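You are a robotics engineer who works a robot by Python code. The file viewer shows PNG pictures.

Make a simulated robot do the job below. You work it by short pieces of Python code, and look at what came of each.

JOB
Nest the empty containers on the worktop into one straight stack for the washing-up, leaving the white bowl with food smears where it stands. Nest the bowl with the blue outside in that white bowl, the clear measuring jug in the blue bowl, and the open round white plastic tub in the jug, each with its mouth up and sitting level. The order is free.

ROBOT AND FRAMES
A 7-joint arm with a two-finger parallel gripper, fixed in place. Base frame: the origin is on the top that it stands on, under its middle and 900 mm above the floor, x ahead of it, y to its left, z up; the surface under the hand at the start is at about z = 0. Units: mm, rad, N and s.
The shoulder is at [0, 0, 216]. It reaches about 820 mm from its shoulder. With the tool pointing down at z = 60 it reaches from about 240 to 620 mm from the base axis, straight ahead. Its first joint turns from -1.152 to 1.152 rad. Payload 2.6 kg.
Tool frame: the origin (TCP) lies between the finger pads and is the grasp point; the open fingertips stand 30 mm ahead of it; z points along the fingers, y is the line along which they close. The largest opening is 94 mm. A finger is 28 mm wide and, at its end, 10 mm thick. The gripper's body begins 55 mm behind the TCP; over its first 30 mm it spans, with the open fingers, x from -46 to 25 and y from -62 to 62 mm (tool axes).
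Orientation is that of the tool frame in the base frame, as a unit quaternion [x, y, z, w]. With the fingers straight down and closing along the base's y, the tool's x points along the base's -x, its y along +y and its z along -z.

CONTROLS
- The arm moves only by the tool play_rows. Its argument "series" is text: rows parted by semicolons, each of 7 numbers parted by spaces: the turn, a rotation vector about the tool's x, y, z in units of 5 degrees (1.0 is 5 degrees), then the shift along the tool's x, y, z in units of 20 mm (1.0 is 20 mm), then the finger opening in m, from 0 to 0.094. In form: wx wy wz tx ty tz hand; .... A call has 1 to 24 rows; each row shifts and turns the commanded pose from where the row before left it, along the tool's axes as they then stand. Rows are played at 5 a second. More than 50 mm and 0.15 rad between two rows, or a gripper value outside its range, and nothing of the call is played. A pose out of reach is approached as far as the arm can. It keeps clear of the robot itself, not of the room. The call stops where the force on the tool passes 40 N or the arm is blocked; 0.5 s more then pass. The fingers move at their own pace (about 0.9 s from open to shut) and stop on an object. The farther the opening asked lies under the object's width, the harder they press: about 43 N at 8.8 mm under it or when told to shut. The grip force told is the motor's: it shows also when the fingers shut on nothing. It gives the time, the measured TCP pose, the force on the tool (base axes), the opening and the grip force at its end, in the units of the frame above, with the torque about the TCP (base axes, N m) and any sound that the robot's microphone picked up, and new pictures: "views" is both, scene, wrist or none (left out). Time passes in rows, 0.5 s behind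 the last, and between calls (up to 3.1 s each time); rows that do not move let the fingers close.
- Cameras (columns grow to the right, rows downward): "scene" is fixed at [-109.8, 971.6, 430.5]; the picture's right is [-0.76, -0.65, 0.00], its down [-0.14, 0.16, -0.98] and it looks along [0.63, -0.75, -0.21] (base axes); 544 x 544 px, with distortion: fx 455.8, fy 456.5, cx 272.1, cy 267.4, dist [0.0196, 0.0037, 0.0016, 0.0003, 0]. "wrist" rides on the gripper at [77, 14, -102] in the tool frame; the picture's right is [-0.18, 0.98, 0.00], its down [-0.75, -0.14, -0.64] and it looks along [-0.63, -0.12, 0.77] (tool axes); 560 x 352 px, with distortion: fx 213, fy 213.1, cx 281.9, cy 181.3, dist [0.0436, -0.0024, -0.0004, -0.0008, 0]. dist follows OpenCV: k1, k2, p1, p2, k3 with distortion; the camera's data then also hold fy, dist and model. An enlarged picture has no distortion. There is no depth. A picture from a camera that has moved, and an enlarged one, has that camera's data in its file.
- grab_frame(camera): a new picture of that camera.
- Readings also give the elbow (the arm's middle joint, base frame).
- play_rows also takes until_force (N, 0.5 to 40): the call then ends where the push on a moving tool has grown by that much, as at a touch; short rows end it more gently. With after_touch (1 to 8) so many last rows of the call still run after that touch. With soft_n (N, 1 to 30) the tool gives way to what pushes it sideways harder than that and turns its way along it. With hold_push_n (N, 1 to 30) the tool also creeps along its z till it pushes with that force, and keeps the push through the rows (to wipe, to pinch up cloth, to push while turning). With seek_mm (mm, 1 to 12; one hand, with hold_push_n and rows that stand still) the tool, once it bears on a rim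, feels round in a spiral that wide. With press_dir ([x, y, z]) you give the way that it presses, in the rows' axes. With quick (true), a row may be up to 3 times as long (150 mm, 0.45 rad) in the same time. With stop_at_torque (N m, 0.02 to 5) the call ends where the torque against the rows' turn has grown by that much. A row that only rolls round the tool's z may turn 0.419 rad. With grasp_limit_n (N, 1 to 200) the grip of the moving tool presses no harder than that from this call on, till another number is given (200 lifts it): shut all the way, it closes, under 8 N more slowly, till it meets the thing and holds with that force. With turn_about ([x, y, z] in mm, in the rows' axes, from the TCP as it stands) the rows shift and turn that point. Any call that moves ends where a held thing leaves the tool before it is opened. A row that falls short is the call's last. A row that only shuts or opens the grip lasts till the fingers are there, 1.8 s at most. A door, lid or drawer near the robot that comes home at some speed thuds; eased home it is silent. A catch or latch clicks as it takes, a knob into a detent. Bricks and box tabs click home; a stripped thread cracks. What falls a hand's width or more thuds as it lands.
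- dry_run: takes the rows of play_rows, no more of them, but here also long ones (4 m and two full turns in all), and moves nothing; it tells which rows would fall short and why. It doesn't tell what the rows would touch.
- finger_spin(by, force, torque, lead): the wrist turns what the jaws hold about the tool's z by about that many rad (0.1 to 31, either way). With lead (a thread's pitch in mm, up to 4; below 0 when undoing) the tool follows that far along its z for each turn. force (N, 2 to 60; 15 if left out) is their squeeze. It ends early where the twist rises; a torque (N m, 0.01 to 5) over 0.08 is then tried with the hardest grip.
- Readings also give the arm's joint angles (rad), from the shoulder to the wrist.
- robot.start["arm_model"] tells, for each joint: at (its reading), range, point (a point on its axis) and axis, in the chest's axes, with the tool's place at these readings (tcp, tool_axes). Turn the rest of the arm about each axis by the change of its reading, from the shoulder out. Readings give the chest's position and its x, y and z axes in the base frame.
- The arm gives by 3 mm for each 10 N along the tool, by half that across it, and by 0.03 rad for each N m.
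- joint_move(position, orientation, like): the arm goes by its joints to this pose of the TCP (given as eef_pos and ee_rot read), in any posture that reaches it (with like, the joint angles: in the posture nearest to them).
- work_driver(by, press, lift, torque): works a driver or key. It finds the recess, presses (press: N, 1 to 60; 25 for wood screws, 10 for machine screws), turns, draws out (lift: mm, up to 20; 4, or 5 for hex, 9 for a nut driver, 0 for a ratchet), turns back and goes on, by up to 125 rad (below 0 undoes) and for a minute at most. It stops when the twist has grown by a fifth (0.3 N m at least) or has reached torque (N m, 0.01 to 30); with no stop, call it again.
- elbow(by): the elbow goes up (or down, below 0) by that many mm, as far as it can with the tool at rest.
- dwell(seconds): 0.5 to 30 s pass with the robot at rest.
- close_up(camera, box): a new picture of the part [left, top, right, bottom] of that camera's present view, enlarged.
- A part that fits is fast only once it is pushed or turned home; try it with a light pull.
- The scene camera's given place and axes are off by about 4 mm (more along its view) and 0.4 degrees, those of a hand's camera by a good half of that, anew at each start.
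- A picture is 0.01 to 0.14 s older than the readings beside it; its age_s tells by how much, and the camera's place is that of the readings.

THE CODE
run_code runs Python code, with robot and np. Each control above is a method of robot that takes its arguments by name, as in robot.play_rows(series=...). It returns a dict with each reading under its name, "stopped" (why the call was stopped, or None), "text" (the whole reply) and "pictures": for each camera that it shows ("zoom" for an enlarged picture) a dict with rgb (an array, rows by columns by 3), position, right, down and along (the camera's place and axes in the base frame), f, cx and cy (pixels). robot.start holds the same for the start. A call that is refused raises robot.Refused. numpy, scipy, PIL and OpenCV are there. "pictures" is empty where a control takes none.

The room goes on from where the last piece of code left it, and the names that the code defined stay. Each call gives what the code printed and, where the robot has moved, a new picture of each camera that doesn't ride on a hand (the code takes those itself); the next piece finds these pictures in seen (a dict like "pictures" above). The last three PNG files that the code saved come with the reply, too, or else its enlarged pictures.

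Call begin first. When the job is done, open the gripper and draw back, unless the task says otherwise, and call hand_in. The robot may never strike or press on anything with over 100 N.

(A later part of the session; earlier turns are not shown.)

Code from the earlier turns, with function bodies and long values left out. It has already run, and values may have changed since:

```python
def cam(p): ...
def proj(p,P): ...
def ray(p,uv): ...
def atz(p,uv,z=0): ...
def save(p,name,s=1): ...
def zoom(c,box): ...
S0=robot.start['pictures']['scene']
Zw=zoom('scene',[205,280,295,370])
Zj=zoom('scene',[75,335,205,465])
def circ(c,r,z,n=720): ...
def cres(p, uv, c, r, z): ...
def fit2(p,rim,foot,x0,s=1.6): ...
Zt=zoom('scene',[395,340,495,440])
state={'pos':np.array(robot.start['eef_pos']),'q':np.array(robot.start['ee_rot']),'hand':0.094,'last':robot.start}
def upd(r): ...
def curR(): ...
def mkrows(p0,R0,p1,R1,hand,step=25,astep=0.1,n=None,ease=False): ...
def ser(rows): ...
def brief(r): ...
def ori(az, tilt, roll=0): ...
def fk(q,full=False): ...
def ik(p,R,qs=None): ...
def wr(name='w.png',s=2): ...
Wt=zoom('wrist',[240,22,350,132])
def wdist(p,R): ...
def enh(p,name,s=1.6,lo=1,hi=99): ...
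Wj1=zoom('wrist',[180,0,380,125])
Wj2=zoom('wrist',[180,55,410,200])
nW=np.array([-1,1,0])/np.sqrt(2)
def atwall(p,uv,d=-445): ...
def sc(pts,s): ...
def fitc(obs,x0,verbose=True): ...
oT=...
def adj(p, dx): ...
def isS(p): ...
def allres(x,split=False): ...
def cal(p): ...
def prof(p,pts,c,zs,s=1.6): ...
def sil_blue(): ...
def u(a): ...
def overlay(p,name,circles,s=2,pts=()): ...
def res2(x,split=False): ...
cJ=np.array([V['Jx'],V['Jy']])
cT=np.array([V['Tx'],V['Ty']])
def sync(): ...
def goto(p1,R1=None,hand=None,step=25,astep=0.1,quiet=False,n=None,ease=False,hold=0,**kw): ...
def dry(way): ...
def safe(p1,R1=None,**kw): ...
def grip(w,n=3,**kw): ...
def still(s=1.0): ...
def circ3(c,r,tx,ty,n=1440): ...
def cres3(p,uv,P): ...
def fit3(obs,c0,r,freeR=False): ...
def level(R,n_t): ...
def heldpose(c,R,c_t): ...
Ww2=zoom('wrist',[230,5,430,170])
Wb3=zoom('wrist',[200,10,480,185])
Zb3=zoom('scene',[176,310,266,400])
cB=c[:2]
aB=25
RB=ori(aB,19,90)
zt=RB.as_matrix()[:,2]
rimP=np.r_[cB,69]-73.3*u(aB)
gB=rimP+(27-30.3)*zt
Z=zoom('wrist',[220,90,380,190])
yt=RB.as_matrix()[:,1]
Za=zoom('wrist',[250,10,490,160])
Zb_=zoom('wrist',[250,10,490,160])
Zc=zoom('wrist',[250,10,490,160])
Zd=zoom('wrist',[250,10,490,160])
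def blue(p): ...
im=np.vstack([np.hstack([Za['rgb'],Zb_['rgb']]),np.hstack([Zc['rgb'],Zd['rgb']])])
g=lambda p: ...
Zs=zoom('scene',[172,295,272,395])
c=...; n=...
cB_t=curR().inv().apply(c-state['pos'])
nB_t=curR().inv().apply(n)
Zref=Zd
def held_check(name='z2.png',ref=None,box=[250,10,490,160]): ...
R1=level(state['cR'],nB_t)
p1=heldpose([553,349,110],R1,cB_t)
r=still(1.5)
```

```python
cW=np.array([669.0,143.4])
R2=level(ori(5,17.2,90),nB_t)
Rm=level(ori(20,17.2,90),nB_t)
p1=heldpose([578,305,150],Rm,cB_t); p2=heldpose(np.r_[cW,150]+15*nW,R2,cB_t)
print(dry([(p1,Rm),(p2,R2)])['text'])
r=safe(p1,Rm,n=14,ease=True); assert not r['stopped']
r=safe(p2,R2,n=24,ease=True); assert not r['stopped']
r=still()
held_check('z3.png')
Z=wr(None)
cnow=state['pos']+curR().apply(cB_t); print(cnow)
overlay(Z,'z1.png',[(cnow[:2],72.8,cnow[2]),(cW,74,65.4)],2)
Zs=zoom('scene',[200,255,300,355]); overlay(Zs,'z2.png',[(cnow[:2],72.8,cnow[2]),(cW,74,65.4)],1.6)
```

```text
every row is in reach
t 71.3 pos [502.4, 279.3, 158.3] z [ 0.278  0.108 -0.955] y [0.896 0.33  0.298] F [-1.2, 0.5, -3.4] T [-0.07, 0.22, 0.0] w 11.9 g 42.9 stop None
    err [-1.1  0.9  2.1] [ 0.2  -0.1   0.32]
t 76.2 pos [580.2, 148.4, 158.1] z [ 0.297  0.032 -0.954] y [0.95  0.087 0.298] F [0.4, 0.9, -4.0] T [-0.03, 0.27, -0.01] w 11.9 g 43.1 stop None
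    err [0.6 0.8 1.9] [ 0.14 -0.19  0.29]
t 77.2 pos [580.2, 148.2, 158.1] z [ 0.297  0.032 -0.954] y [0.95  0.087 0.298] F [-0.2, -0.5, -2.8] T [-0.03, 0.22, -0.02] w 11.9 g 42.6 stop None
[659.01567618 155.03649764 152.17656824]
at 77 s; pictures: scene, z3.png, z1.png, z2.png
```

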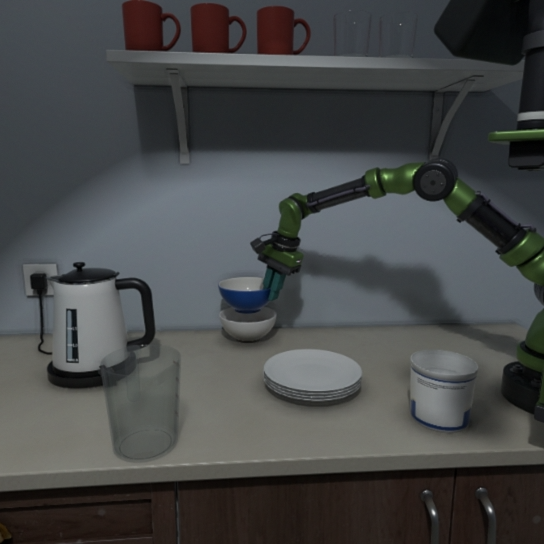

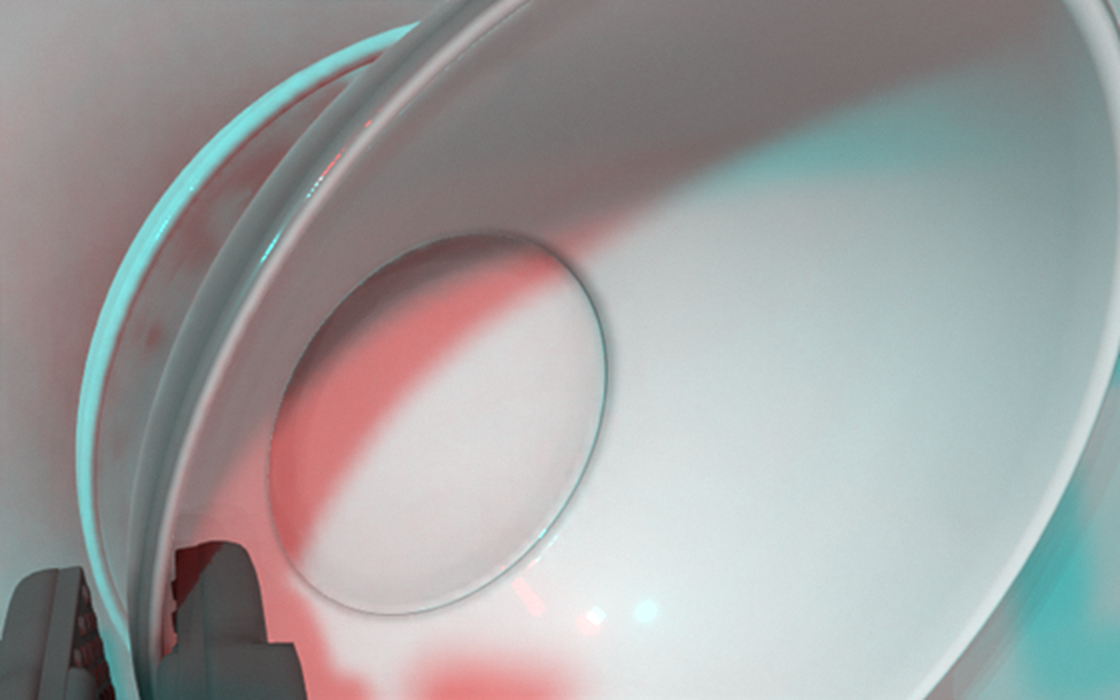

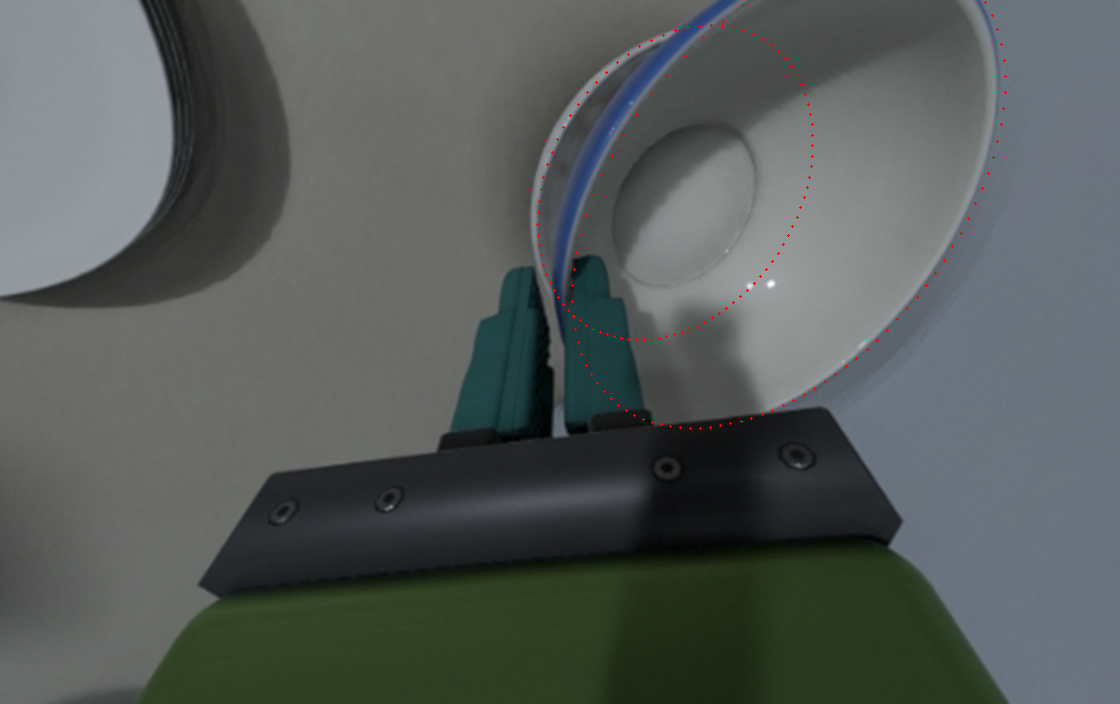

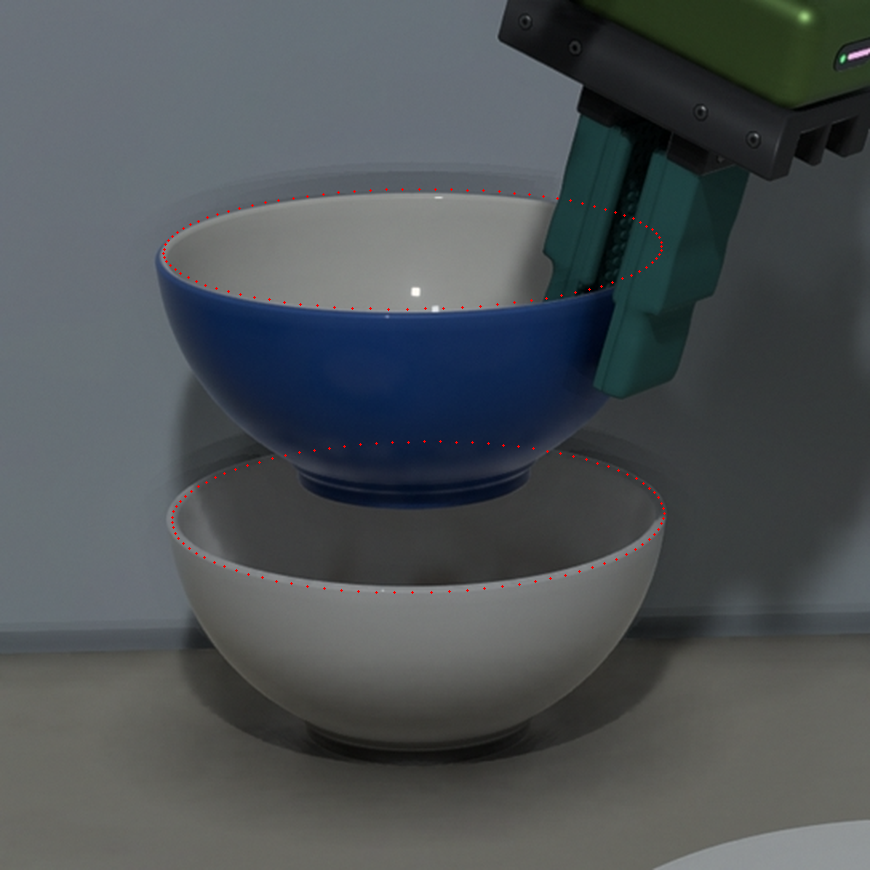

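```python
Zn=zoom('wrist',[250,10,490,160])
c,n=fit3([(Zs,sc([(164,257),(200,226),(300,202),(438,196),(540,204),(200,284),(290,306),(387,313),(500,309),(600,290)],1.6)),
          (Zn,sc([(150,640),(172,480),(235,320),(335,180),(420,80),(515,3),(1090,5),(1112,370),(1060,490),(990,610),(930,695)],2)),
          (Z,sc([(993,90),(975,5),(865,345),(790,397),(950,243)],2))],cnow,72.8)
print(curR().inv().apply(c-state['pos']),curR().inv().apply(n))
cw,nw=fit3([(Zs,sc([(172,518),(200,484),(250,461),(600,467),(661,515),(620,556),(500,583),(385,589),(280,580),(200,553)],1.6)),
          (Zn,sc([(86,450),(108,320),(160,225),(250,117),(330,63),(410,30),(100,570)],2))],[669,143,65],73.5)
print(cam(Zn),cam(Z))
```

```text
centre [656.8 154.7 151. ] R 72.8 normal [-0.004 -0.007  1.   ] tilt 0.5 rms 0.69
[-0.64018076 71.24508514 29.69363489] [-0.00250564  0.29358886 -0.9559285 ]
centre [667.9 144.1  66.2] R 73.5 normal [-0.005 -0.01   1.   ] tilt 0.63 rms 0.73
{'position': array([554.7, 223.5, 258.9]), 'right': array([ 0.9515, -0.0974,  0.2918]), 'down': array([-0.254 , -0.7839,  0.5666]), 'along': array([ 0.1736, -0.6132, -0.7706]), 'f': 510.1, 'cx': 77.4, 'cy': 398.8, 'age_s': 0.029} {'position': array([554.7, 223.5, 258.9]), 'right': array([ 0.9515, -0.0974,  0.2918]), 'down': array([-0.254 , -0.7839,  0.5666]), 'along': array([ 0.1736, -0.6132, -0.7706]), 'f': 213.0, 'cx': 281.9, 'cy': 181.3, 'fy': 213.1, 'dist': array([ 0.0436, -0.0024, -0.0004, -0.0008,  0.    ]), 'model': 'radial', 'age_s': 0.029}
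at 77 s; pictures: 139_zoom.png
```

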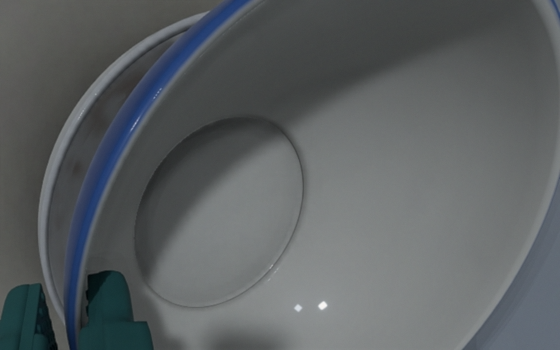

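```python
cB_t=curR().inv().apply(c-state['pos']); cW=cw[:2].copy()
bias=state['pos']-state['cp']; print(bias)
def toB(cc,**kw): return safe(heldpose(cc,state['cR'],cB_t)-bias,**kw)
r=toB(np.r_[cW+[-5,3],118],n=12,until_force=2.5); assert not r['stopped']
r=toB(np.r_[cW+[-2.5,1],98],n=12,until_force=2.0,hold=1)
r=still()
cnow=state['pos']+curR().apply(cB_t); print(cnow)
Z=zoom('wrist',[230,20,390,180]); save(Z,'z1.png',2)
Zs=zoom('scene',[210,275,290,355]); overlay(Zs,'z2.png',[(cnow[:2],72.8,cnow[2]),(cW,73.5,66)],1.6)
```

```text
[0.63559517 0.61812179 1.89933277]
t 79.9 pos [583.8, 141.4, 126.3] z [ 0.297  0.032 -0.954] y [0.95  0.088 0.298] F [-0.1, 0.1, -2.8] T [-0.02, 0.23, 0.0] w 11.9 g 43.0 stop None
    err [-1.9  1.   2.8] [ 0.13 -0.18  0.37]
t 82.9 pos [587.1, 138.5, 105.5] z [ 0.298  0.031 -0.954] y [0.95  0.088 0.299] F [-0.9, -0.2, -3.0] T [-0.04, 0.22, 0.01] w 11.9 g 43.4 stop None
    err [-1.1  0.1  2. ] [ 0.05 -0.26  0.35]
t 83.9 pos [587.1, 138.5, 105.5] z [ 0.298  0.031 -0.954] y [0.95  0.088 0.299] F [0.2, 0.7, -2.9] T [-0.03, 0.25, -0.02] w 11.9 g 43.0 stop None
[663.69035775 145.05351052  98.50339069]
at 84 s; pictures: scene, z1.png, z2.png
```

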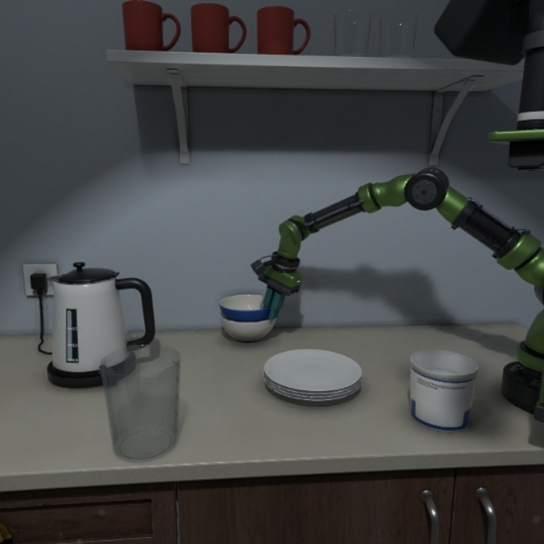

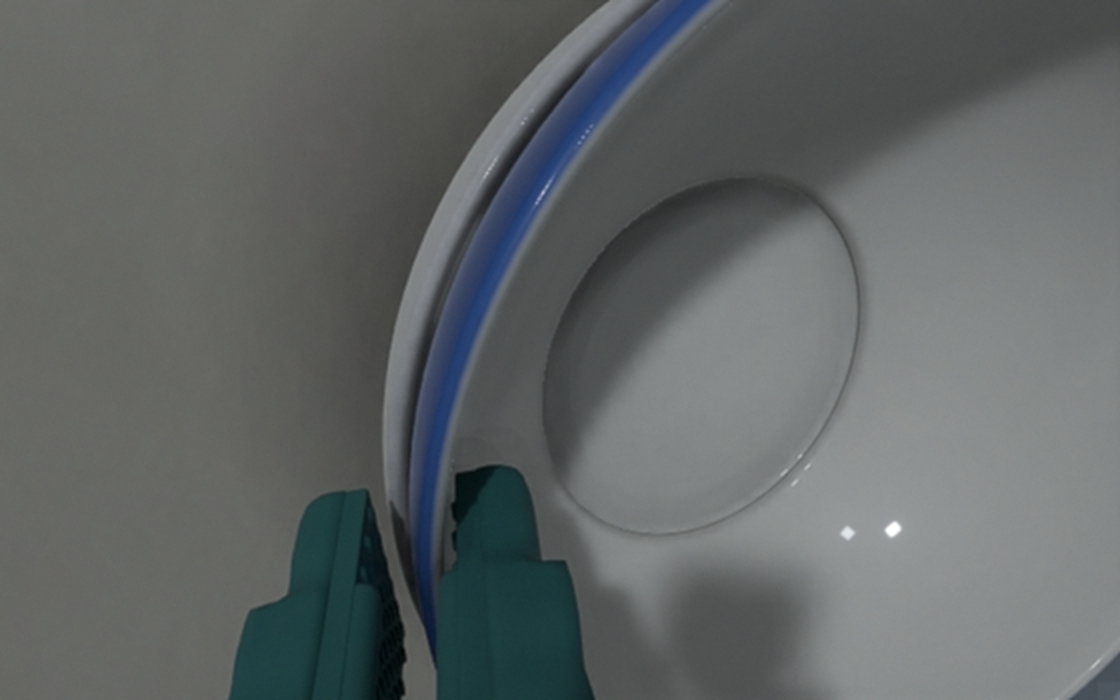

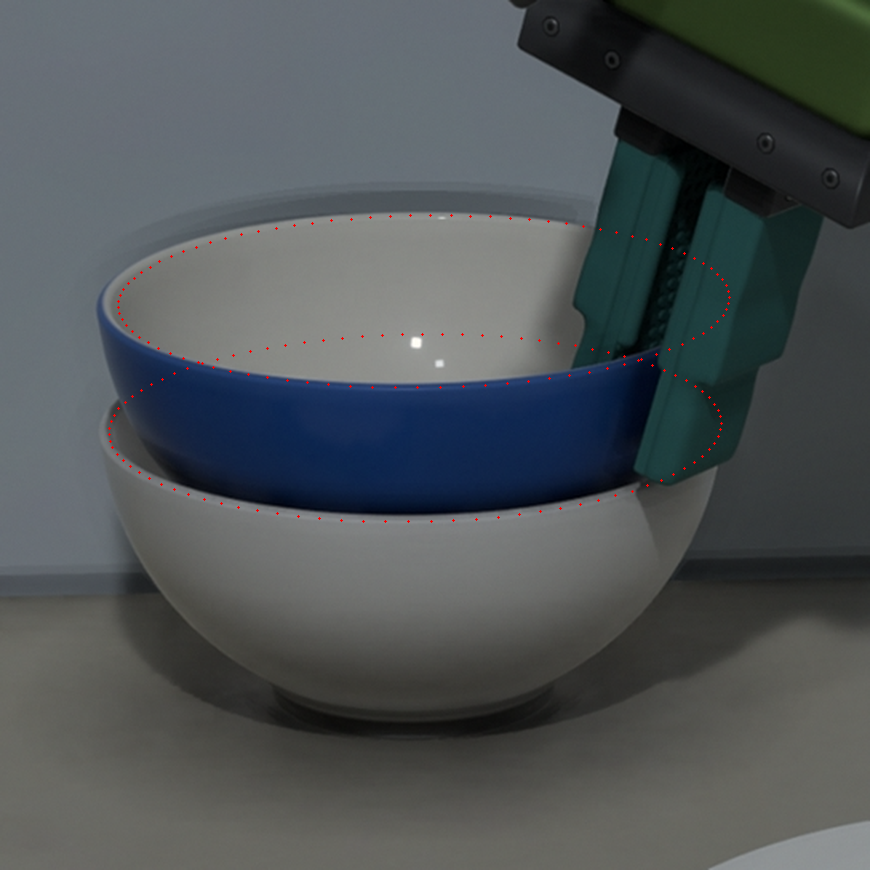

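```python
r=goto(state['cp']+[0,0,-20],step=1.0,until_force=1.8)
r=still(1.5)
cnow=state['pos']+curR().apply(cB_t); print(cnow)
Z=zoom('wrist',[230,20,390,180]); save(Z,'z1.png',2)
Zs=zoom('scene',[210,275,290,355]); save(Zs,'z2.png',1.6)
```

```text
t 86.1 pos [587.7, 139.0, 98.7] z [ 0.293  0.03  -0.956] y [0.952 0.085 0.294] F [0.3, 0.4, -1.9] T [0.01, 0.14, -0.08] w 11.9 g 43.1 stop stopped in row 9: the force on the tool changed by as much as was asked; the commanded pose now lies on the row's line, as far along as the tool got
    err [-0.5  0.6 15.2] [0.06 0.06 0.19]
t 87.6 pos [587.5, 137.8, 98.5] z [ 0.294  0.028 -0.955] y [0.952 0.083 0.295] F [0.9, -1.2, -2.0] T [-0.04, 0.18, -0.13] w 11.9 g 43.3 stop None
[664.09697406 143.90679471  91.17916915]
at 88 s; pictures: scene, z1.png, z2.png
```

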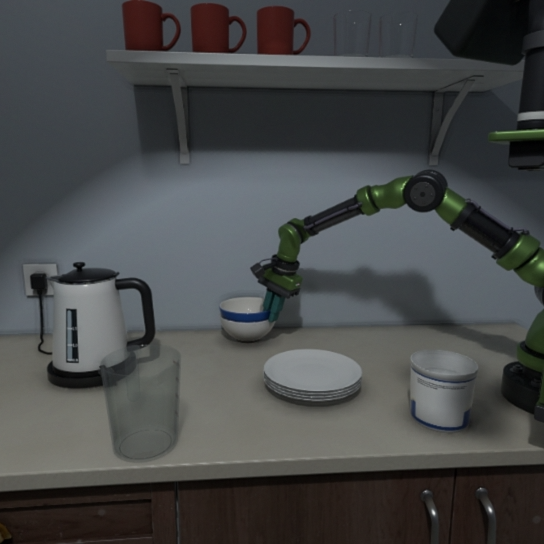

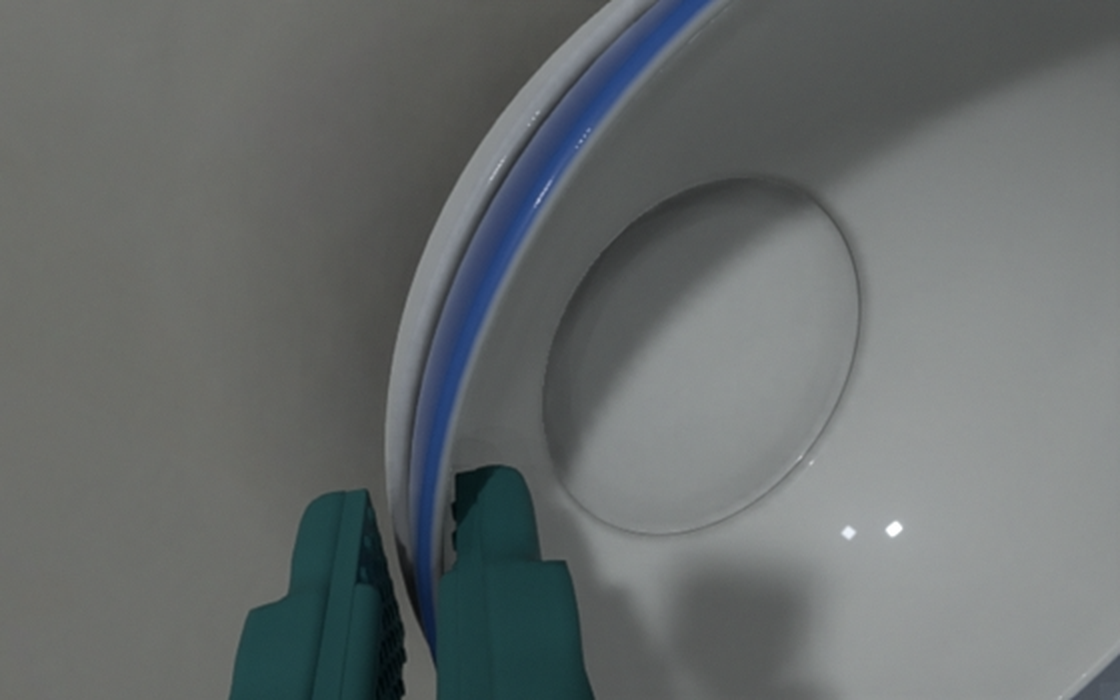

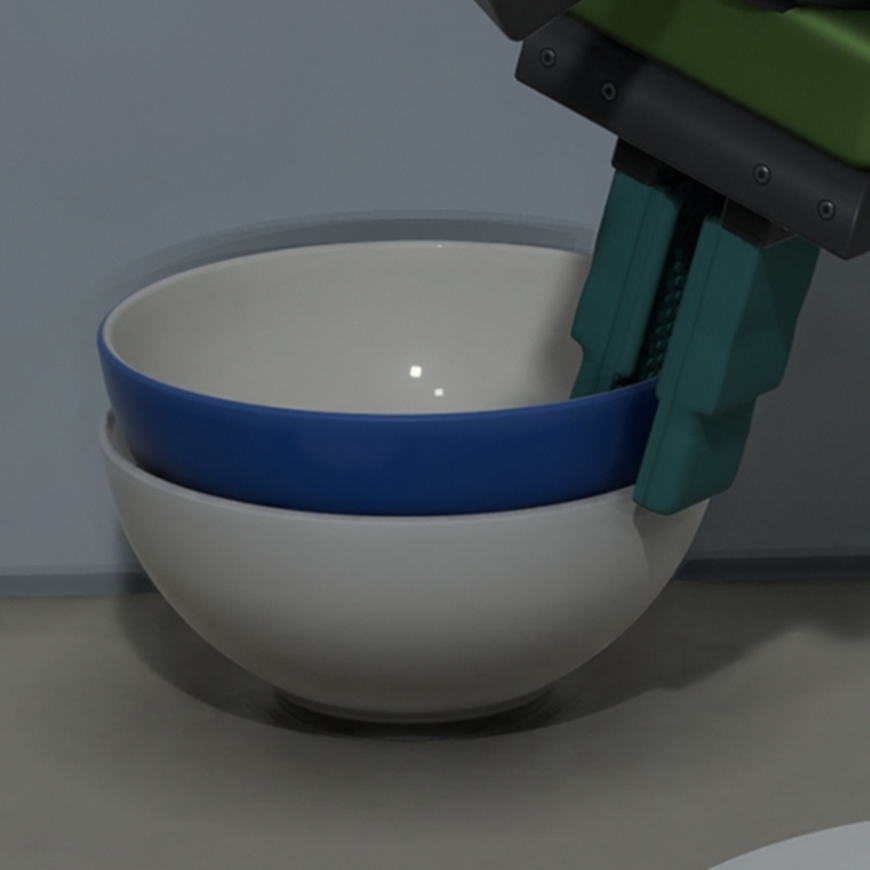

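```python
def meanF(n=3,s=0.6):
    F=[];T=[]
    for i in range(n):
        r=upd(robot.dwell(seconds=s)); F.append(r['force']); T.append(r['ft_torque'])
    F=np.mean(F,0).round(2);T=np.mean(T,0).round(3); print('pos',state['pos'],'F',F,'T',T,'w',r['width']); return F,T
r=goto(state['cp']+[0.5,-1.8,0],n=2,quiet=True)
F,T=meanF()
for i in range(4):
    r=goto(state['cp']+[0,0,-1.2],n=2,quiet=True)
    F,T=meanF()
    if F[2]>-1.2 or np.hypot(F[0],F[1])>1.5: break
Zs=zoom('scene',[210,275,290,355]); save(Zs,'z2.png',1.6)
```

```text
pos [588.2 137.1  98.4] F [-0.17  0.5  -2.67] T [-0.017  0.157  0.02 ] w 11.9
pos [587.7 137.7  96.9] F [ 0.13 -0.3  -0.33] T [ 0.053  0.07  -0.007] w 11.9
at 92 s; pictures: scene, z2.png
```

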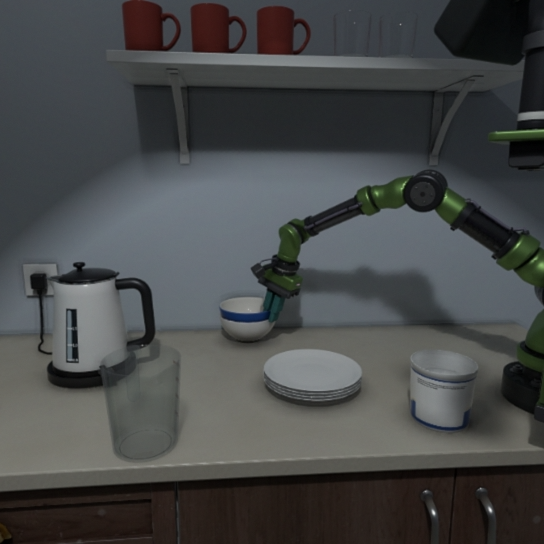

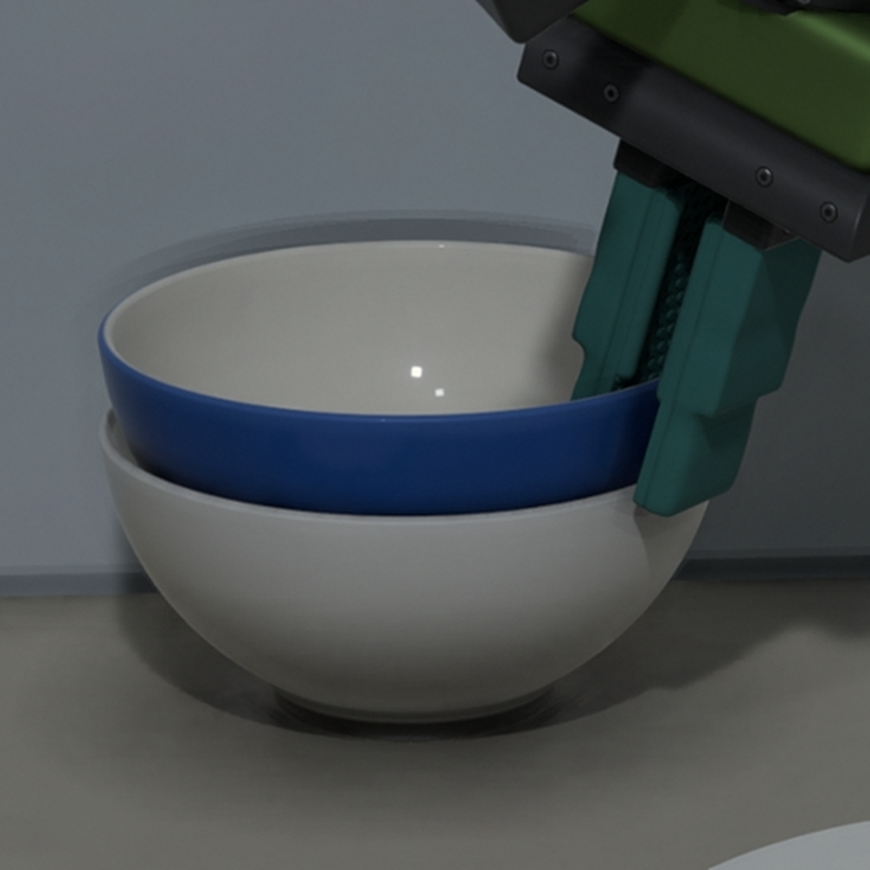

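```python
r=grip(0.028,4)
r=still(1.0)
zt=state['cR'].as_matrix()[:,2]
r=goto(state['cp']-45*zt,n=10,until_force=3)
r=still(0.6)
Zn=zoom('wrist',[220,5,480,200]); save(Zn,'z1.png',2)
Zs=zoom('scene',[210,275,290,355]); save(Zs,'z2.png',1.6)
```

```text
t 93.8 pos [588.3, 137.0, 95.3] z [ 0.299  0.032 -0.954] y [0.95  0.085 0.301] F [-1.0, 0.0, 0.7] T [-0.03, 0.01, 0.01] w 27.5 g 0.0 stop None
t 94.8 pos [588.3, 137.0, 95.3] z [ 0.299  0.032 -0.954] y [0.95  0.085 0.301] F [0.5, -0.1, 0.4] T [-0.02, -0.01, 0.0] w 27.5 g 0.1 stop None
t 97.2 pos [574.3, 136.3, 141.3] z [ 0.299  0.031 -0.954] y [0.95  0.084 0.301] F [0.3, 1.1, 0.5] T [0.01, 0.0, -0.02] w 27.5 g 0.0 stop None
    err [-0.7  0.4  0.8] [ 0.11 -0.41 -0.07]
t 97.8 pos [574.4, 136.2, 141.0] z [ 0.299  0.032 -0.954] y [0.95  0.085 0.301] F [0.1, -1.1, 0.5] T [-0.03, 0.02, 0.03] w 27.5 g 0.0 stop None
at 98 s; pictures: scene, z1.png, z2.png
```

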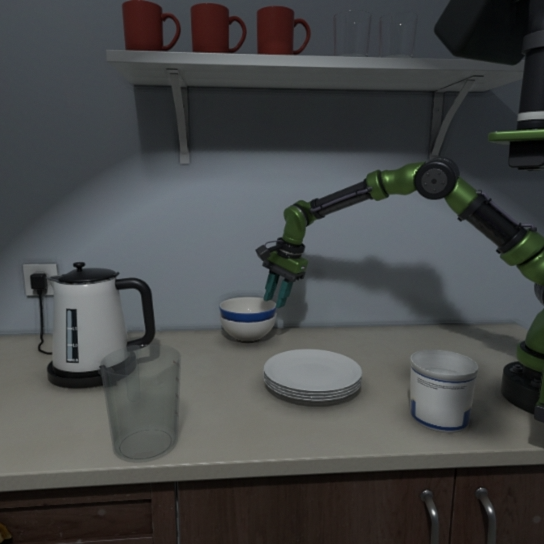

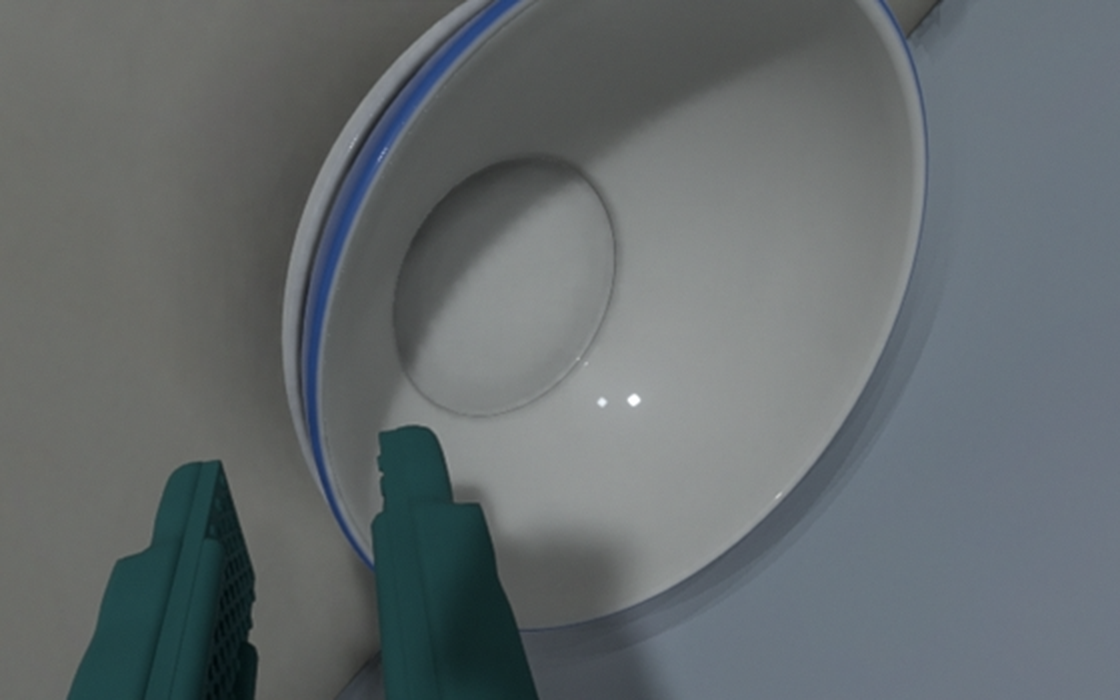

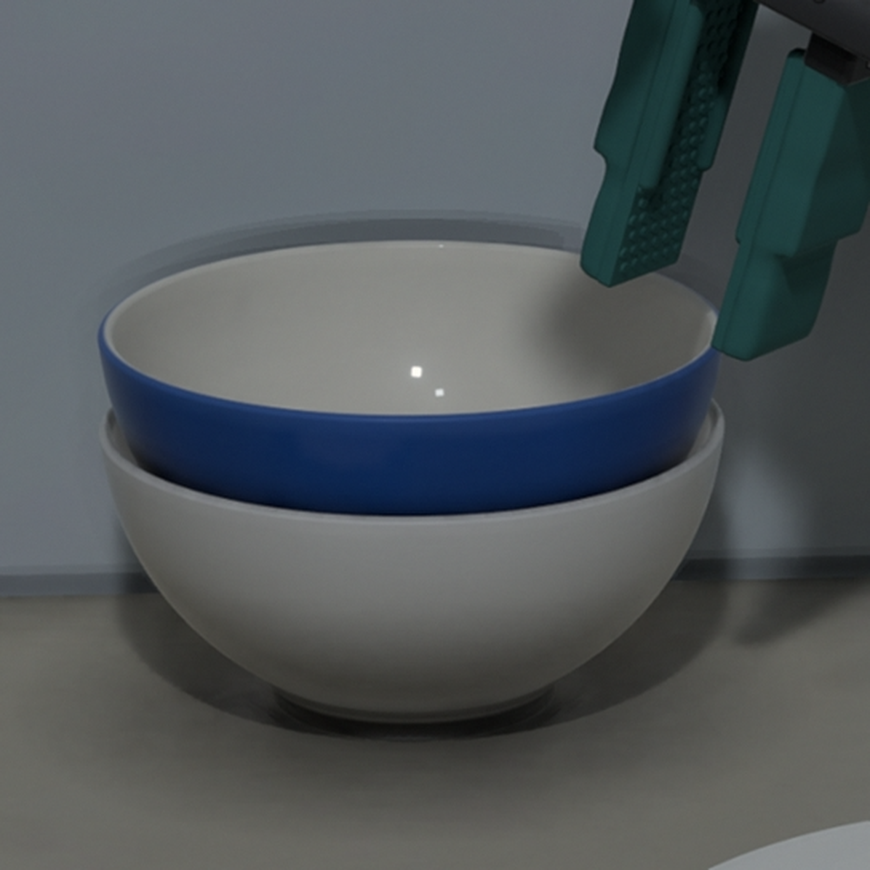

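```python
cb,nb=fit3([(Zs,sc([(104,332),(150,288),(280,252),(440,243),(560,252),(690,288),(150,378),(260,404),(390,413),(520,408),(620,391),(700,359)],1.6)),
          (Zn,sc([(318,380),(330,270),(380,165),(450,70),(527,3),(880,5),(915,80),(922,170),(900,300),(850,410),(780,495),(680,581),(560,626),(335,505)],2))],[666,144,90],72.8)
def tri(obs):
    A=np.zeros((3,3));b=np.zeros(3);L=[]
    for p,uv in obs:
        q=cal(p); d=ray(q,uv)[0]; M=np.eye(3)-np.outer(d,d); A+=M;b+=M@q['position'];L.append((M,q['position']))
    P=np.linalg.solve(A,b); return P,[round(float(np.linalg.norm(M@(P-o))),1) for M,o in L]
def rep(name,obs):
    P,e=tri(obs); d=P[:2]-cJ; print(name,P.round(1),'r',np.linalg.norm(d).round(1),'az',np.degrees(np.arctan2(d[1],d[0])).round(1),e)
rep('handle tip',[(Zj,sc([(390,440)],1.6)),(Wj1,sc([(186,248)],2)),(Wj2,sc([(277,357)],2))])
rep('handle root',[(Zj,sc([(395,115)],1.6)),(Wj1,sc([(345,568)],2)),(Wj2,sc([(385,607)],2))])
rep('handle corner',[(Zj,sc([(375,100)],1.6)),(Wj1,sc([(205,590)],2)),(Wj2,sc([(275,615)],2))])
rep('spout',[(Zj,sc([(510,283)],1.6)),(Wj1,sc([(1000,372)],2))])
# jug outer profile
zs=np.array([5,20,40,60,80,100,120,140])
print(prof(Zj,[(168,205),(185,310),(205,440),(228,590),(253,770)],cJ,zs).round(1),prof(Zj,[(703,140),(703,230),(698,400),(693,560),(688,690)],cJ,zs).round(1))
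zs=np.array([5,20,40,60,80,90,100])
print(prof(Zt,[(139,170),(140,230),(138,350),(136,500),(135,640)],cT,zs).round(1),prof(Zt,[(721,250),(708,315),(688,440),(665,575),(641,730)],cT,zs).round(1))
Pp=atz(cal(S0),[(264,369),(362,372),(313,350),(313,391)],28); print(Pp.round())
```

```text
centre [665.5 145.   91.6] R 72.8 normal [-0.003 -0.006  1.   ] tilt 0.37 rms 0.79
handle tip [557.5 561.1  28.1] r 97.1 az -22.7 [0.7, 1.9, 1.2]
handle root [520.2 576.1 134.3] r 56.9 az -23.2 [1.7, 1.4, 0.4]
handle corner [552.7 561.9 126.2] r 92.4 az -23.4 [0.8, 1.2, 0.4]
spout [402.1 625.7 145.2] r 71.2 az 157.5 [0.1, 0.1]
[51.4 52.1 53.1 54.2 55.4 56.6 57.9 59.3] [50.8 51.9 53.4 54.9 56.3 57.6 58.8 59.8]
[49.4 50.3 51.3 52.2 53.1 53.7 54.3] [49.2 49.9 50.9 51.9 53.1 53.7 54.4]
[[467. 309.  28.]
 [305. 189.  28.]
 [449. 159.  28.]
 [333. 322.  28.]]
at 98 s; pictures: none, as the robot has not moved
```

```python
sync()
RT=ori(57,0,90)
way=[([520,150,220],ori(15,5,90)),([330,230,230],ori(38,0,90)),([136,210.5,190],RT),([136,210.5,116],RT)]
print(dry(way)['text'])
for p_,R_ in way: print(ik(p_,R_))
for p_,R_ in way[:3]:
    r=safe(p_,R_,hand=0.055,step=25); assert not r['stopped']
r=still(0.6); print(r['text'])
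Zn=zoom('wrist',[170,10,400,190]); overlay(Zn,'z1.png',[(cT,54.7,106)],2)
Zs=zoom('scene',[385,290,505,410]); overlay(Zs,'z2.png',[(cT,54.7,106)],1.6)
```

```text
every row is in reach
(array([-0.393,  0.671, -0.202,  1.07 , -0.337,  1.58 ,  1.055]), 0.0)
(array([-0.628,  0.242, -0.021,  1.677, -0.411,  1.449,  1.097]), 0.0)
(array([-0.786, -0.188,  0.192,  2.294, -0.293,  1.214,  1.195]), 0.0)
(array([-0.795, -0.022,  0.203,  2.422, -0.22 ,  0.864,  1.343]), 0.0)
t 99.1 pos [521.9, 149.7, 221.1] z [ 0.078  0.023 -0.997] y [0.964 0.253 0.082] F [-0.9, 0.2, 0.0] T [0.0, -0.02, -0.04] w 54.5 g 0.1 stop None
    err [ 1.9 -0.3  1.1] [ 0.04  0.35 -0.27]
t 101.3 pos [329.5, 230.5, 232.2] z [-0.009 -0.    -1.   ] y [ 0.789  0.614 -0.007] F [-0.3, -0.5, -0.5] T [-0.02, -0.03, 0.02] w 54.5 g 0.1 stop None
    err [-0.5  0.5  2.2] [-0.01  0.51 -0.1 ]
t 103.4 pos [134.4, 208.4, 194.6] z [-0.005 -0.003 -1.   ] y [ 0.546  0.838 -0.005] F [0.4, -0.9, -0.1] T [-0.03, 0.03, -0.01] w 54.5 g 0.0 stop None
    err [-1.6 -2.1  4.6] [-0.15  0.28 -0.1 ]
t 104.0 pos [134.9, 208.3, 194.2] z [-0.007 -0.002 -1.   ] y [ 0.548  0.836 -0.006] F [-0.3, 0.7, -0.3] T [0.03, 0.02, 0.0] w 54.5 g 0.0 stop None
t: 104.0
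eef_pos: [134.9, 208.3, 194.2]
ee_rot: [0.286, 0.958, -0.002, -0.003]
force: [-0.3, 0.7, -0.3]
mean force: [-0.04, 0.3, 0.04]
ft_torque: [0.03, 0.02, 0.0]
width: 54.5
gripper_force: 0.0
joint angles: [-0.838, -0.192, 0.136, 2.292, -0.304, 1.23, 1.192]
elbow: [-24.7, -22.8, 527.9]
chest position: [0.5, -0.6, 215.3]
chest axes: [[1.0, 0.0, 0.0], [0.0, 1.0, 0.0], [0.0, 0.0, 1.0]]
at 104 s; pictures: scene, z1.png, z2.png
```

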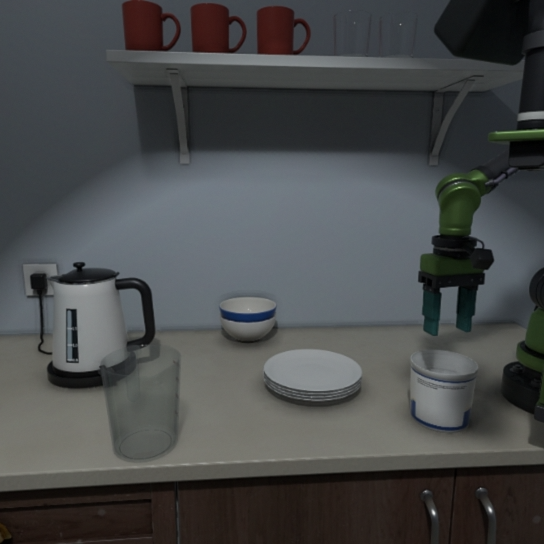

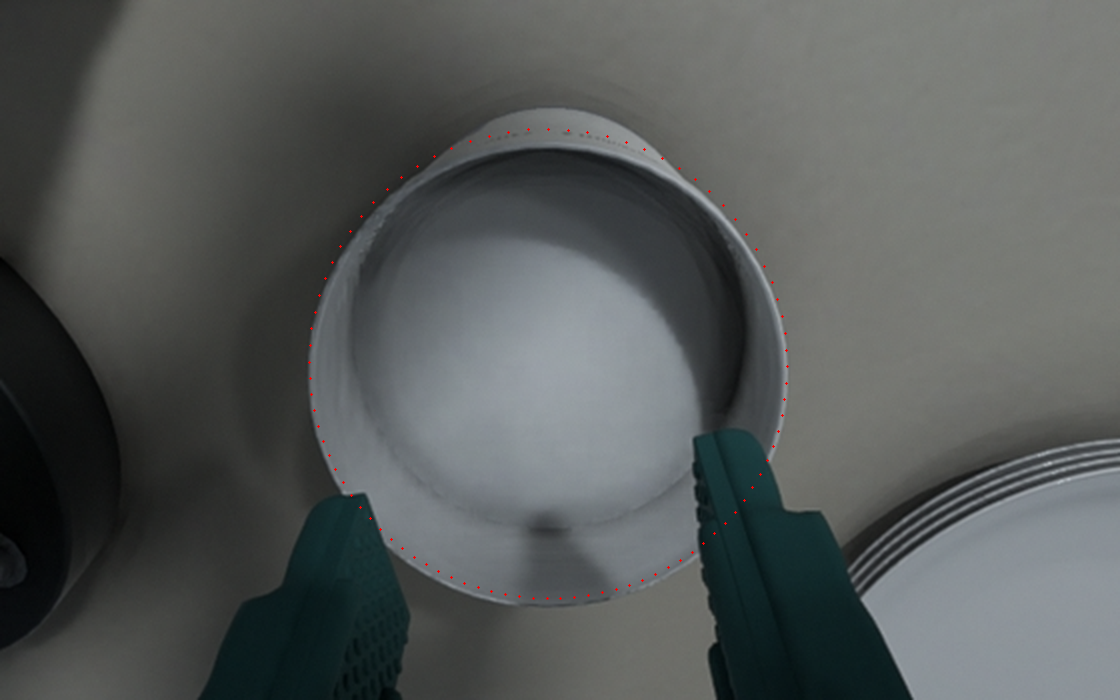

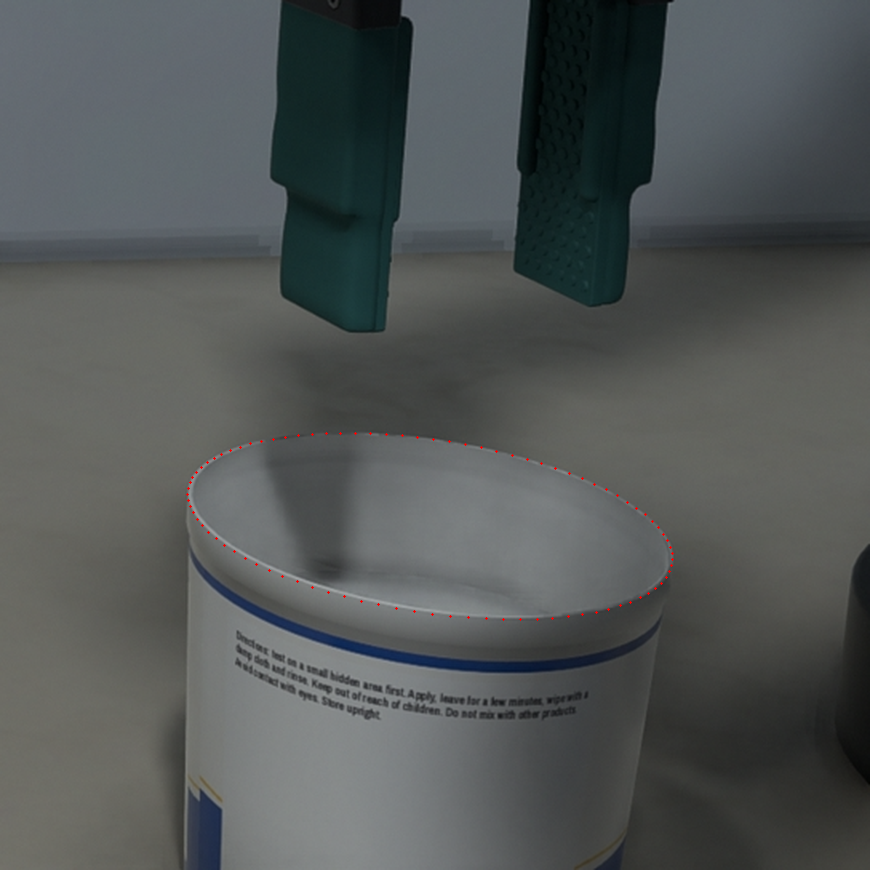

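```python
oT2=[(Zn,sc([(311,380),(335,265),(420,180),(545,146),(670,180),(750,255),(785,370),(775,440),(640,589),(550,604),(450,588),(335,475)],2)),
     (Zs,sc([(189,492),(230,452),(350,433),(480,448),(600,484),(672,553),(620,604),(520,619),(380,605),(250,562)],1.6))]
ct,nt=fit3(oT2,[138,209,106],54.5,True)
ct1,_=fit3(oT2[:1]+[(Wt,oT[1][1])],[138,209,106],54.5,True)
cT=ct[:2].copy()
def fine(p,R=None,tol=0.8,it=3,**kw):
    # bring the measured pose onto p
    R=state['cR'] if R is None else R
    for i in range(it):
        e=np.array(p)-state['pos']
        if np.linalg.norm(e)<tol: break
        r=goto(state['cp']+e,R,step=4,quiet=True,hold=1,**kw)
        if r['stopped']: print(r['stopped']); break
    print('fine err',(state['pos']-np.array(p)).round(1),np.degrees((curR()*R.inv()).as_rotvec()).round(2))
fine([cT[0],cT[1],145])
r=goto(state['cp']+[0,0,-48],step=2,until_force=2.0)
r=still(0.6)
Zs=zoom('scene',[385,310,505,430]); save(Zs,'z2.png',1.6)
```

```text
centre [137.9 208.1 105. ] R 55.0 normal [0.006 0.001 1.   ] tilt 0.34 rms 0.49
centre [136.5 210.3 112. ] R 53.5 normal [ 0.021 -0.021  1.   ] tilt 1.7 rms 0.57
fine err [ 2.4  0.9 -0.2] [-0.12  0.39 -0.24]
t 113.3 pos [139.4, 208.6, 97.0] z [-0.008  0.    -1.   ] y [ 0.548  0.836 -0.004] F [-0.4, -0.4, -0.4] T [-0.02, -0.01, -0.03] w 54.5 g 0.0 stop None
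    err [1.1 0.8 1. ] [ 0.02  0.47 -0.24]
t 113.9 pos [139.4, 208.5, 97.1] z [-0.008  0.    -1.   ] y [ 0.548  0.836 -0.004] F [0.3, 0.4, 0.3] T [0.04, 0.0, 0.01] w 54.5 g 0.0 stop None
at 114 s; pictures: scene, z2.png
```

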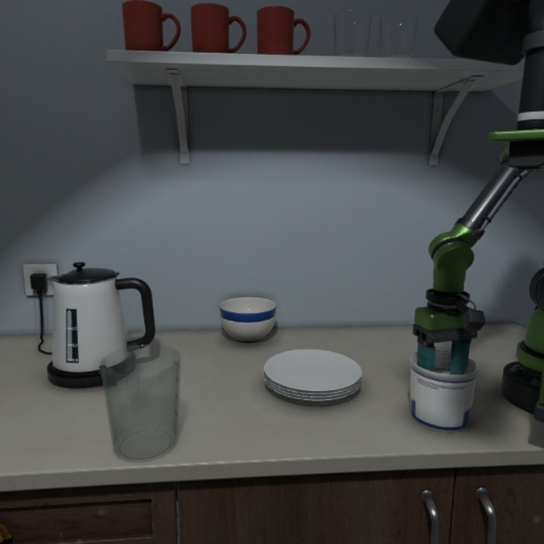

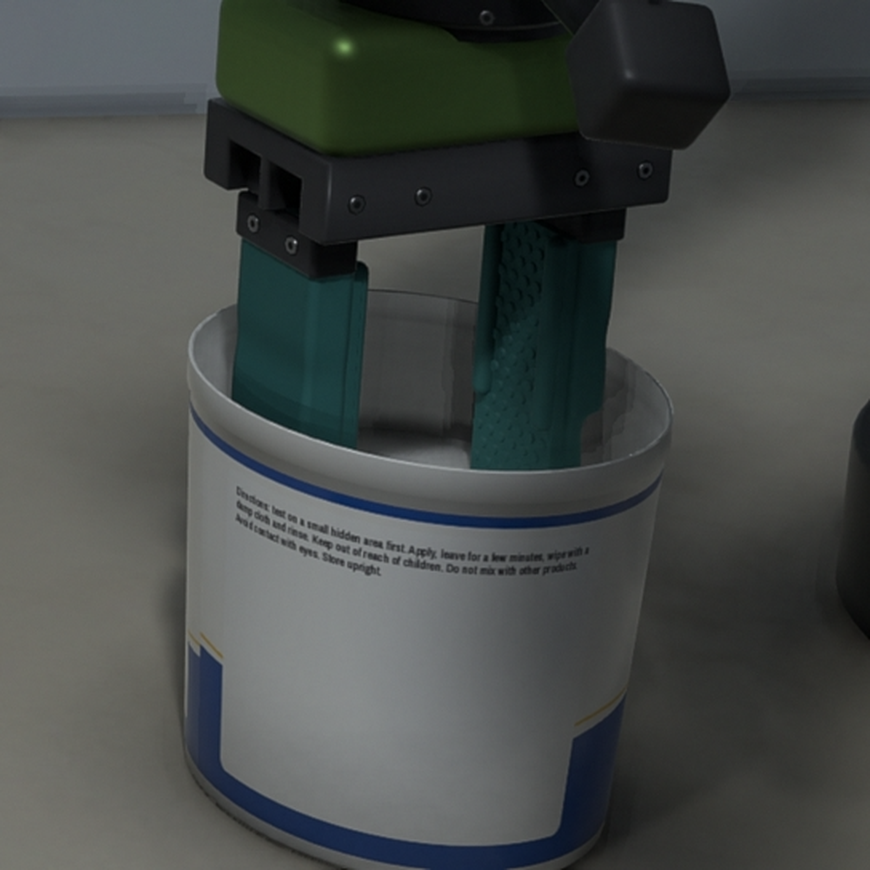

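```python
Z=wr('z1.png')
for w in (0.064,0.070,0.074,0.078,0.082):
    r=grip(w,4)
    if r['gripper_force']>4 or w*1000-r['width']>1.5: break
r=still(0.6)
Z=wr('z2.png')
```

```text
t 115.3 pos [139.4, 208.5, 97.1] z [-0.008  0.    -1.   ] y [ 0.548  0.836 -0.004] F [-0.6, 0.1, 0.2] T [0.01, -0.02, 0.01] w 63.9 g 0.0 stop None
t 116.7 pos [139.4, 208.5, 97.0] z [-0.008  0.    -1.   ] y [ 0.548  0.836 -0.004] F [-1.1, -0.2, -1.3] T [0.02, 0.0, 0.02] w 68.0 g 0.0 stop None
t 117.3 pos [139.4, 208.5, 97.0] z [-0.008  0.    -1.   ] y [ 0.548  0.836 -0.004] F [-0.1, 0.1, -0.4] T [-0.02, 0.01, 0.02] w 68.0 g 0.0 stop None
at 117 s; pictures: scene, z1.png, z2.png
```

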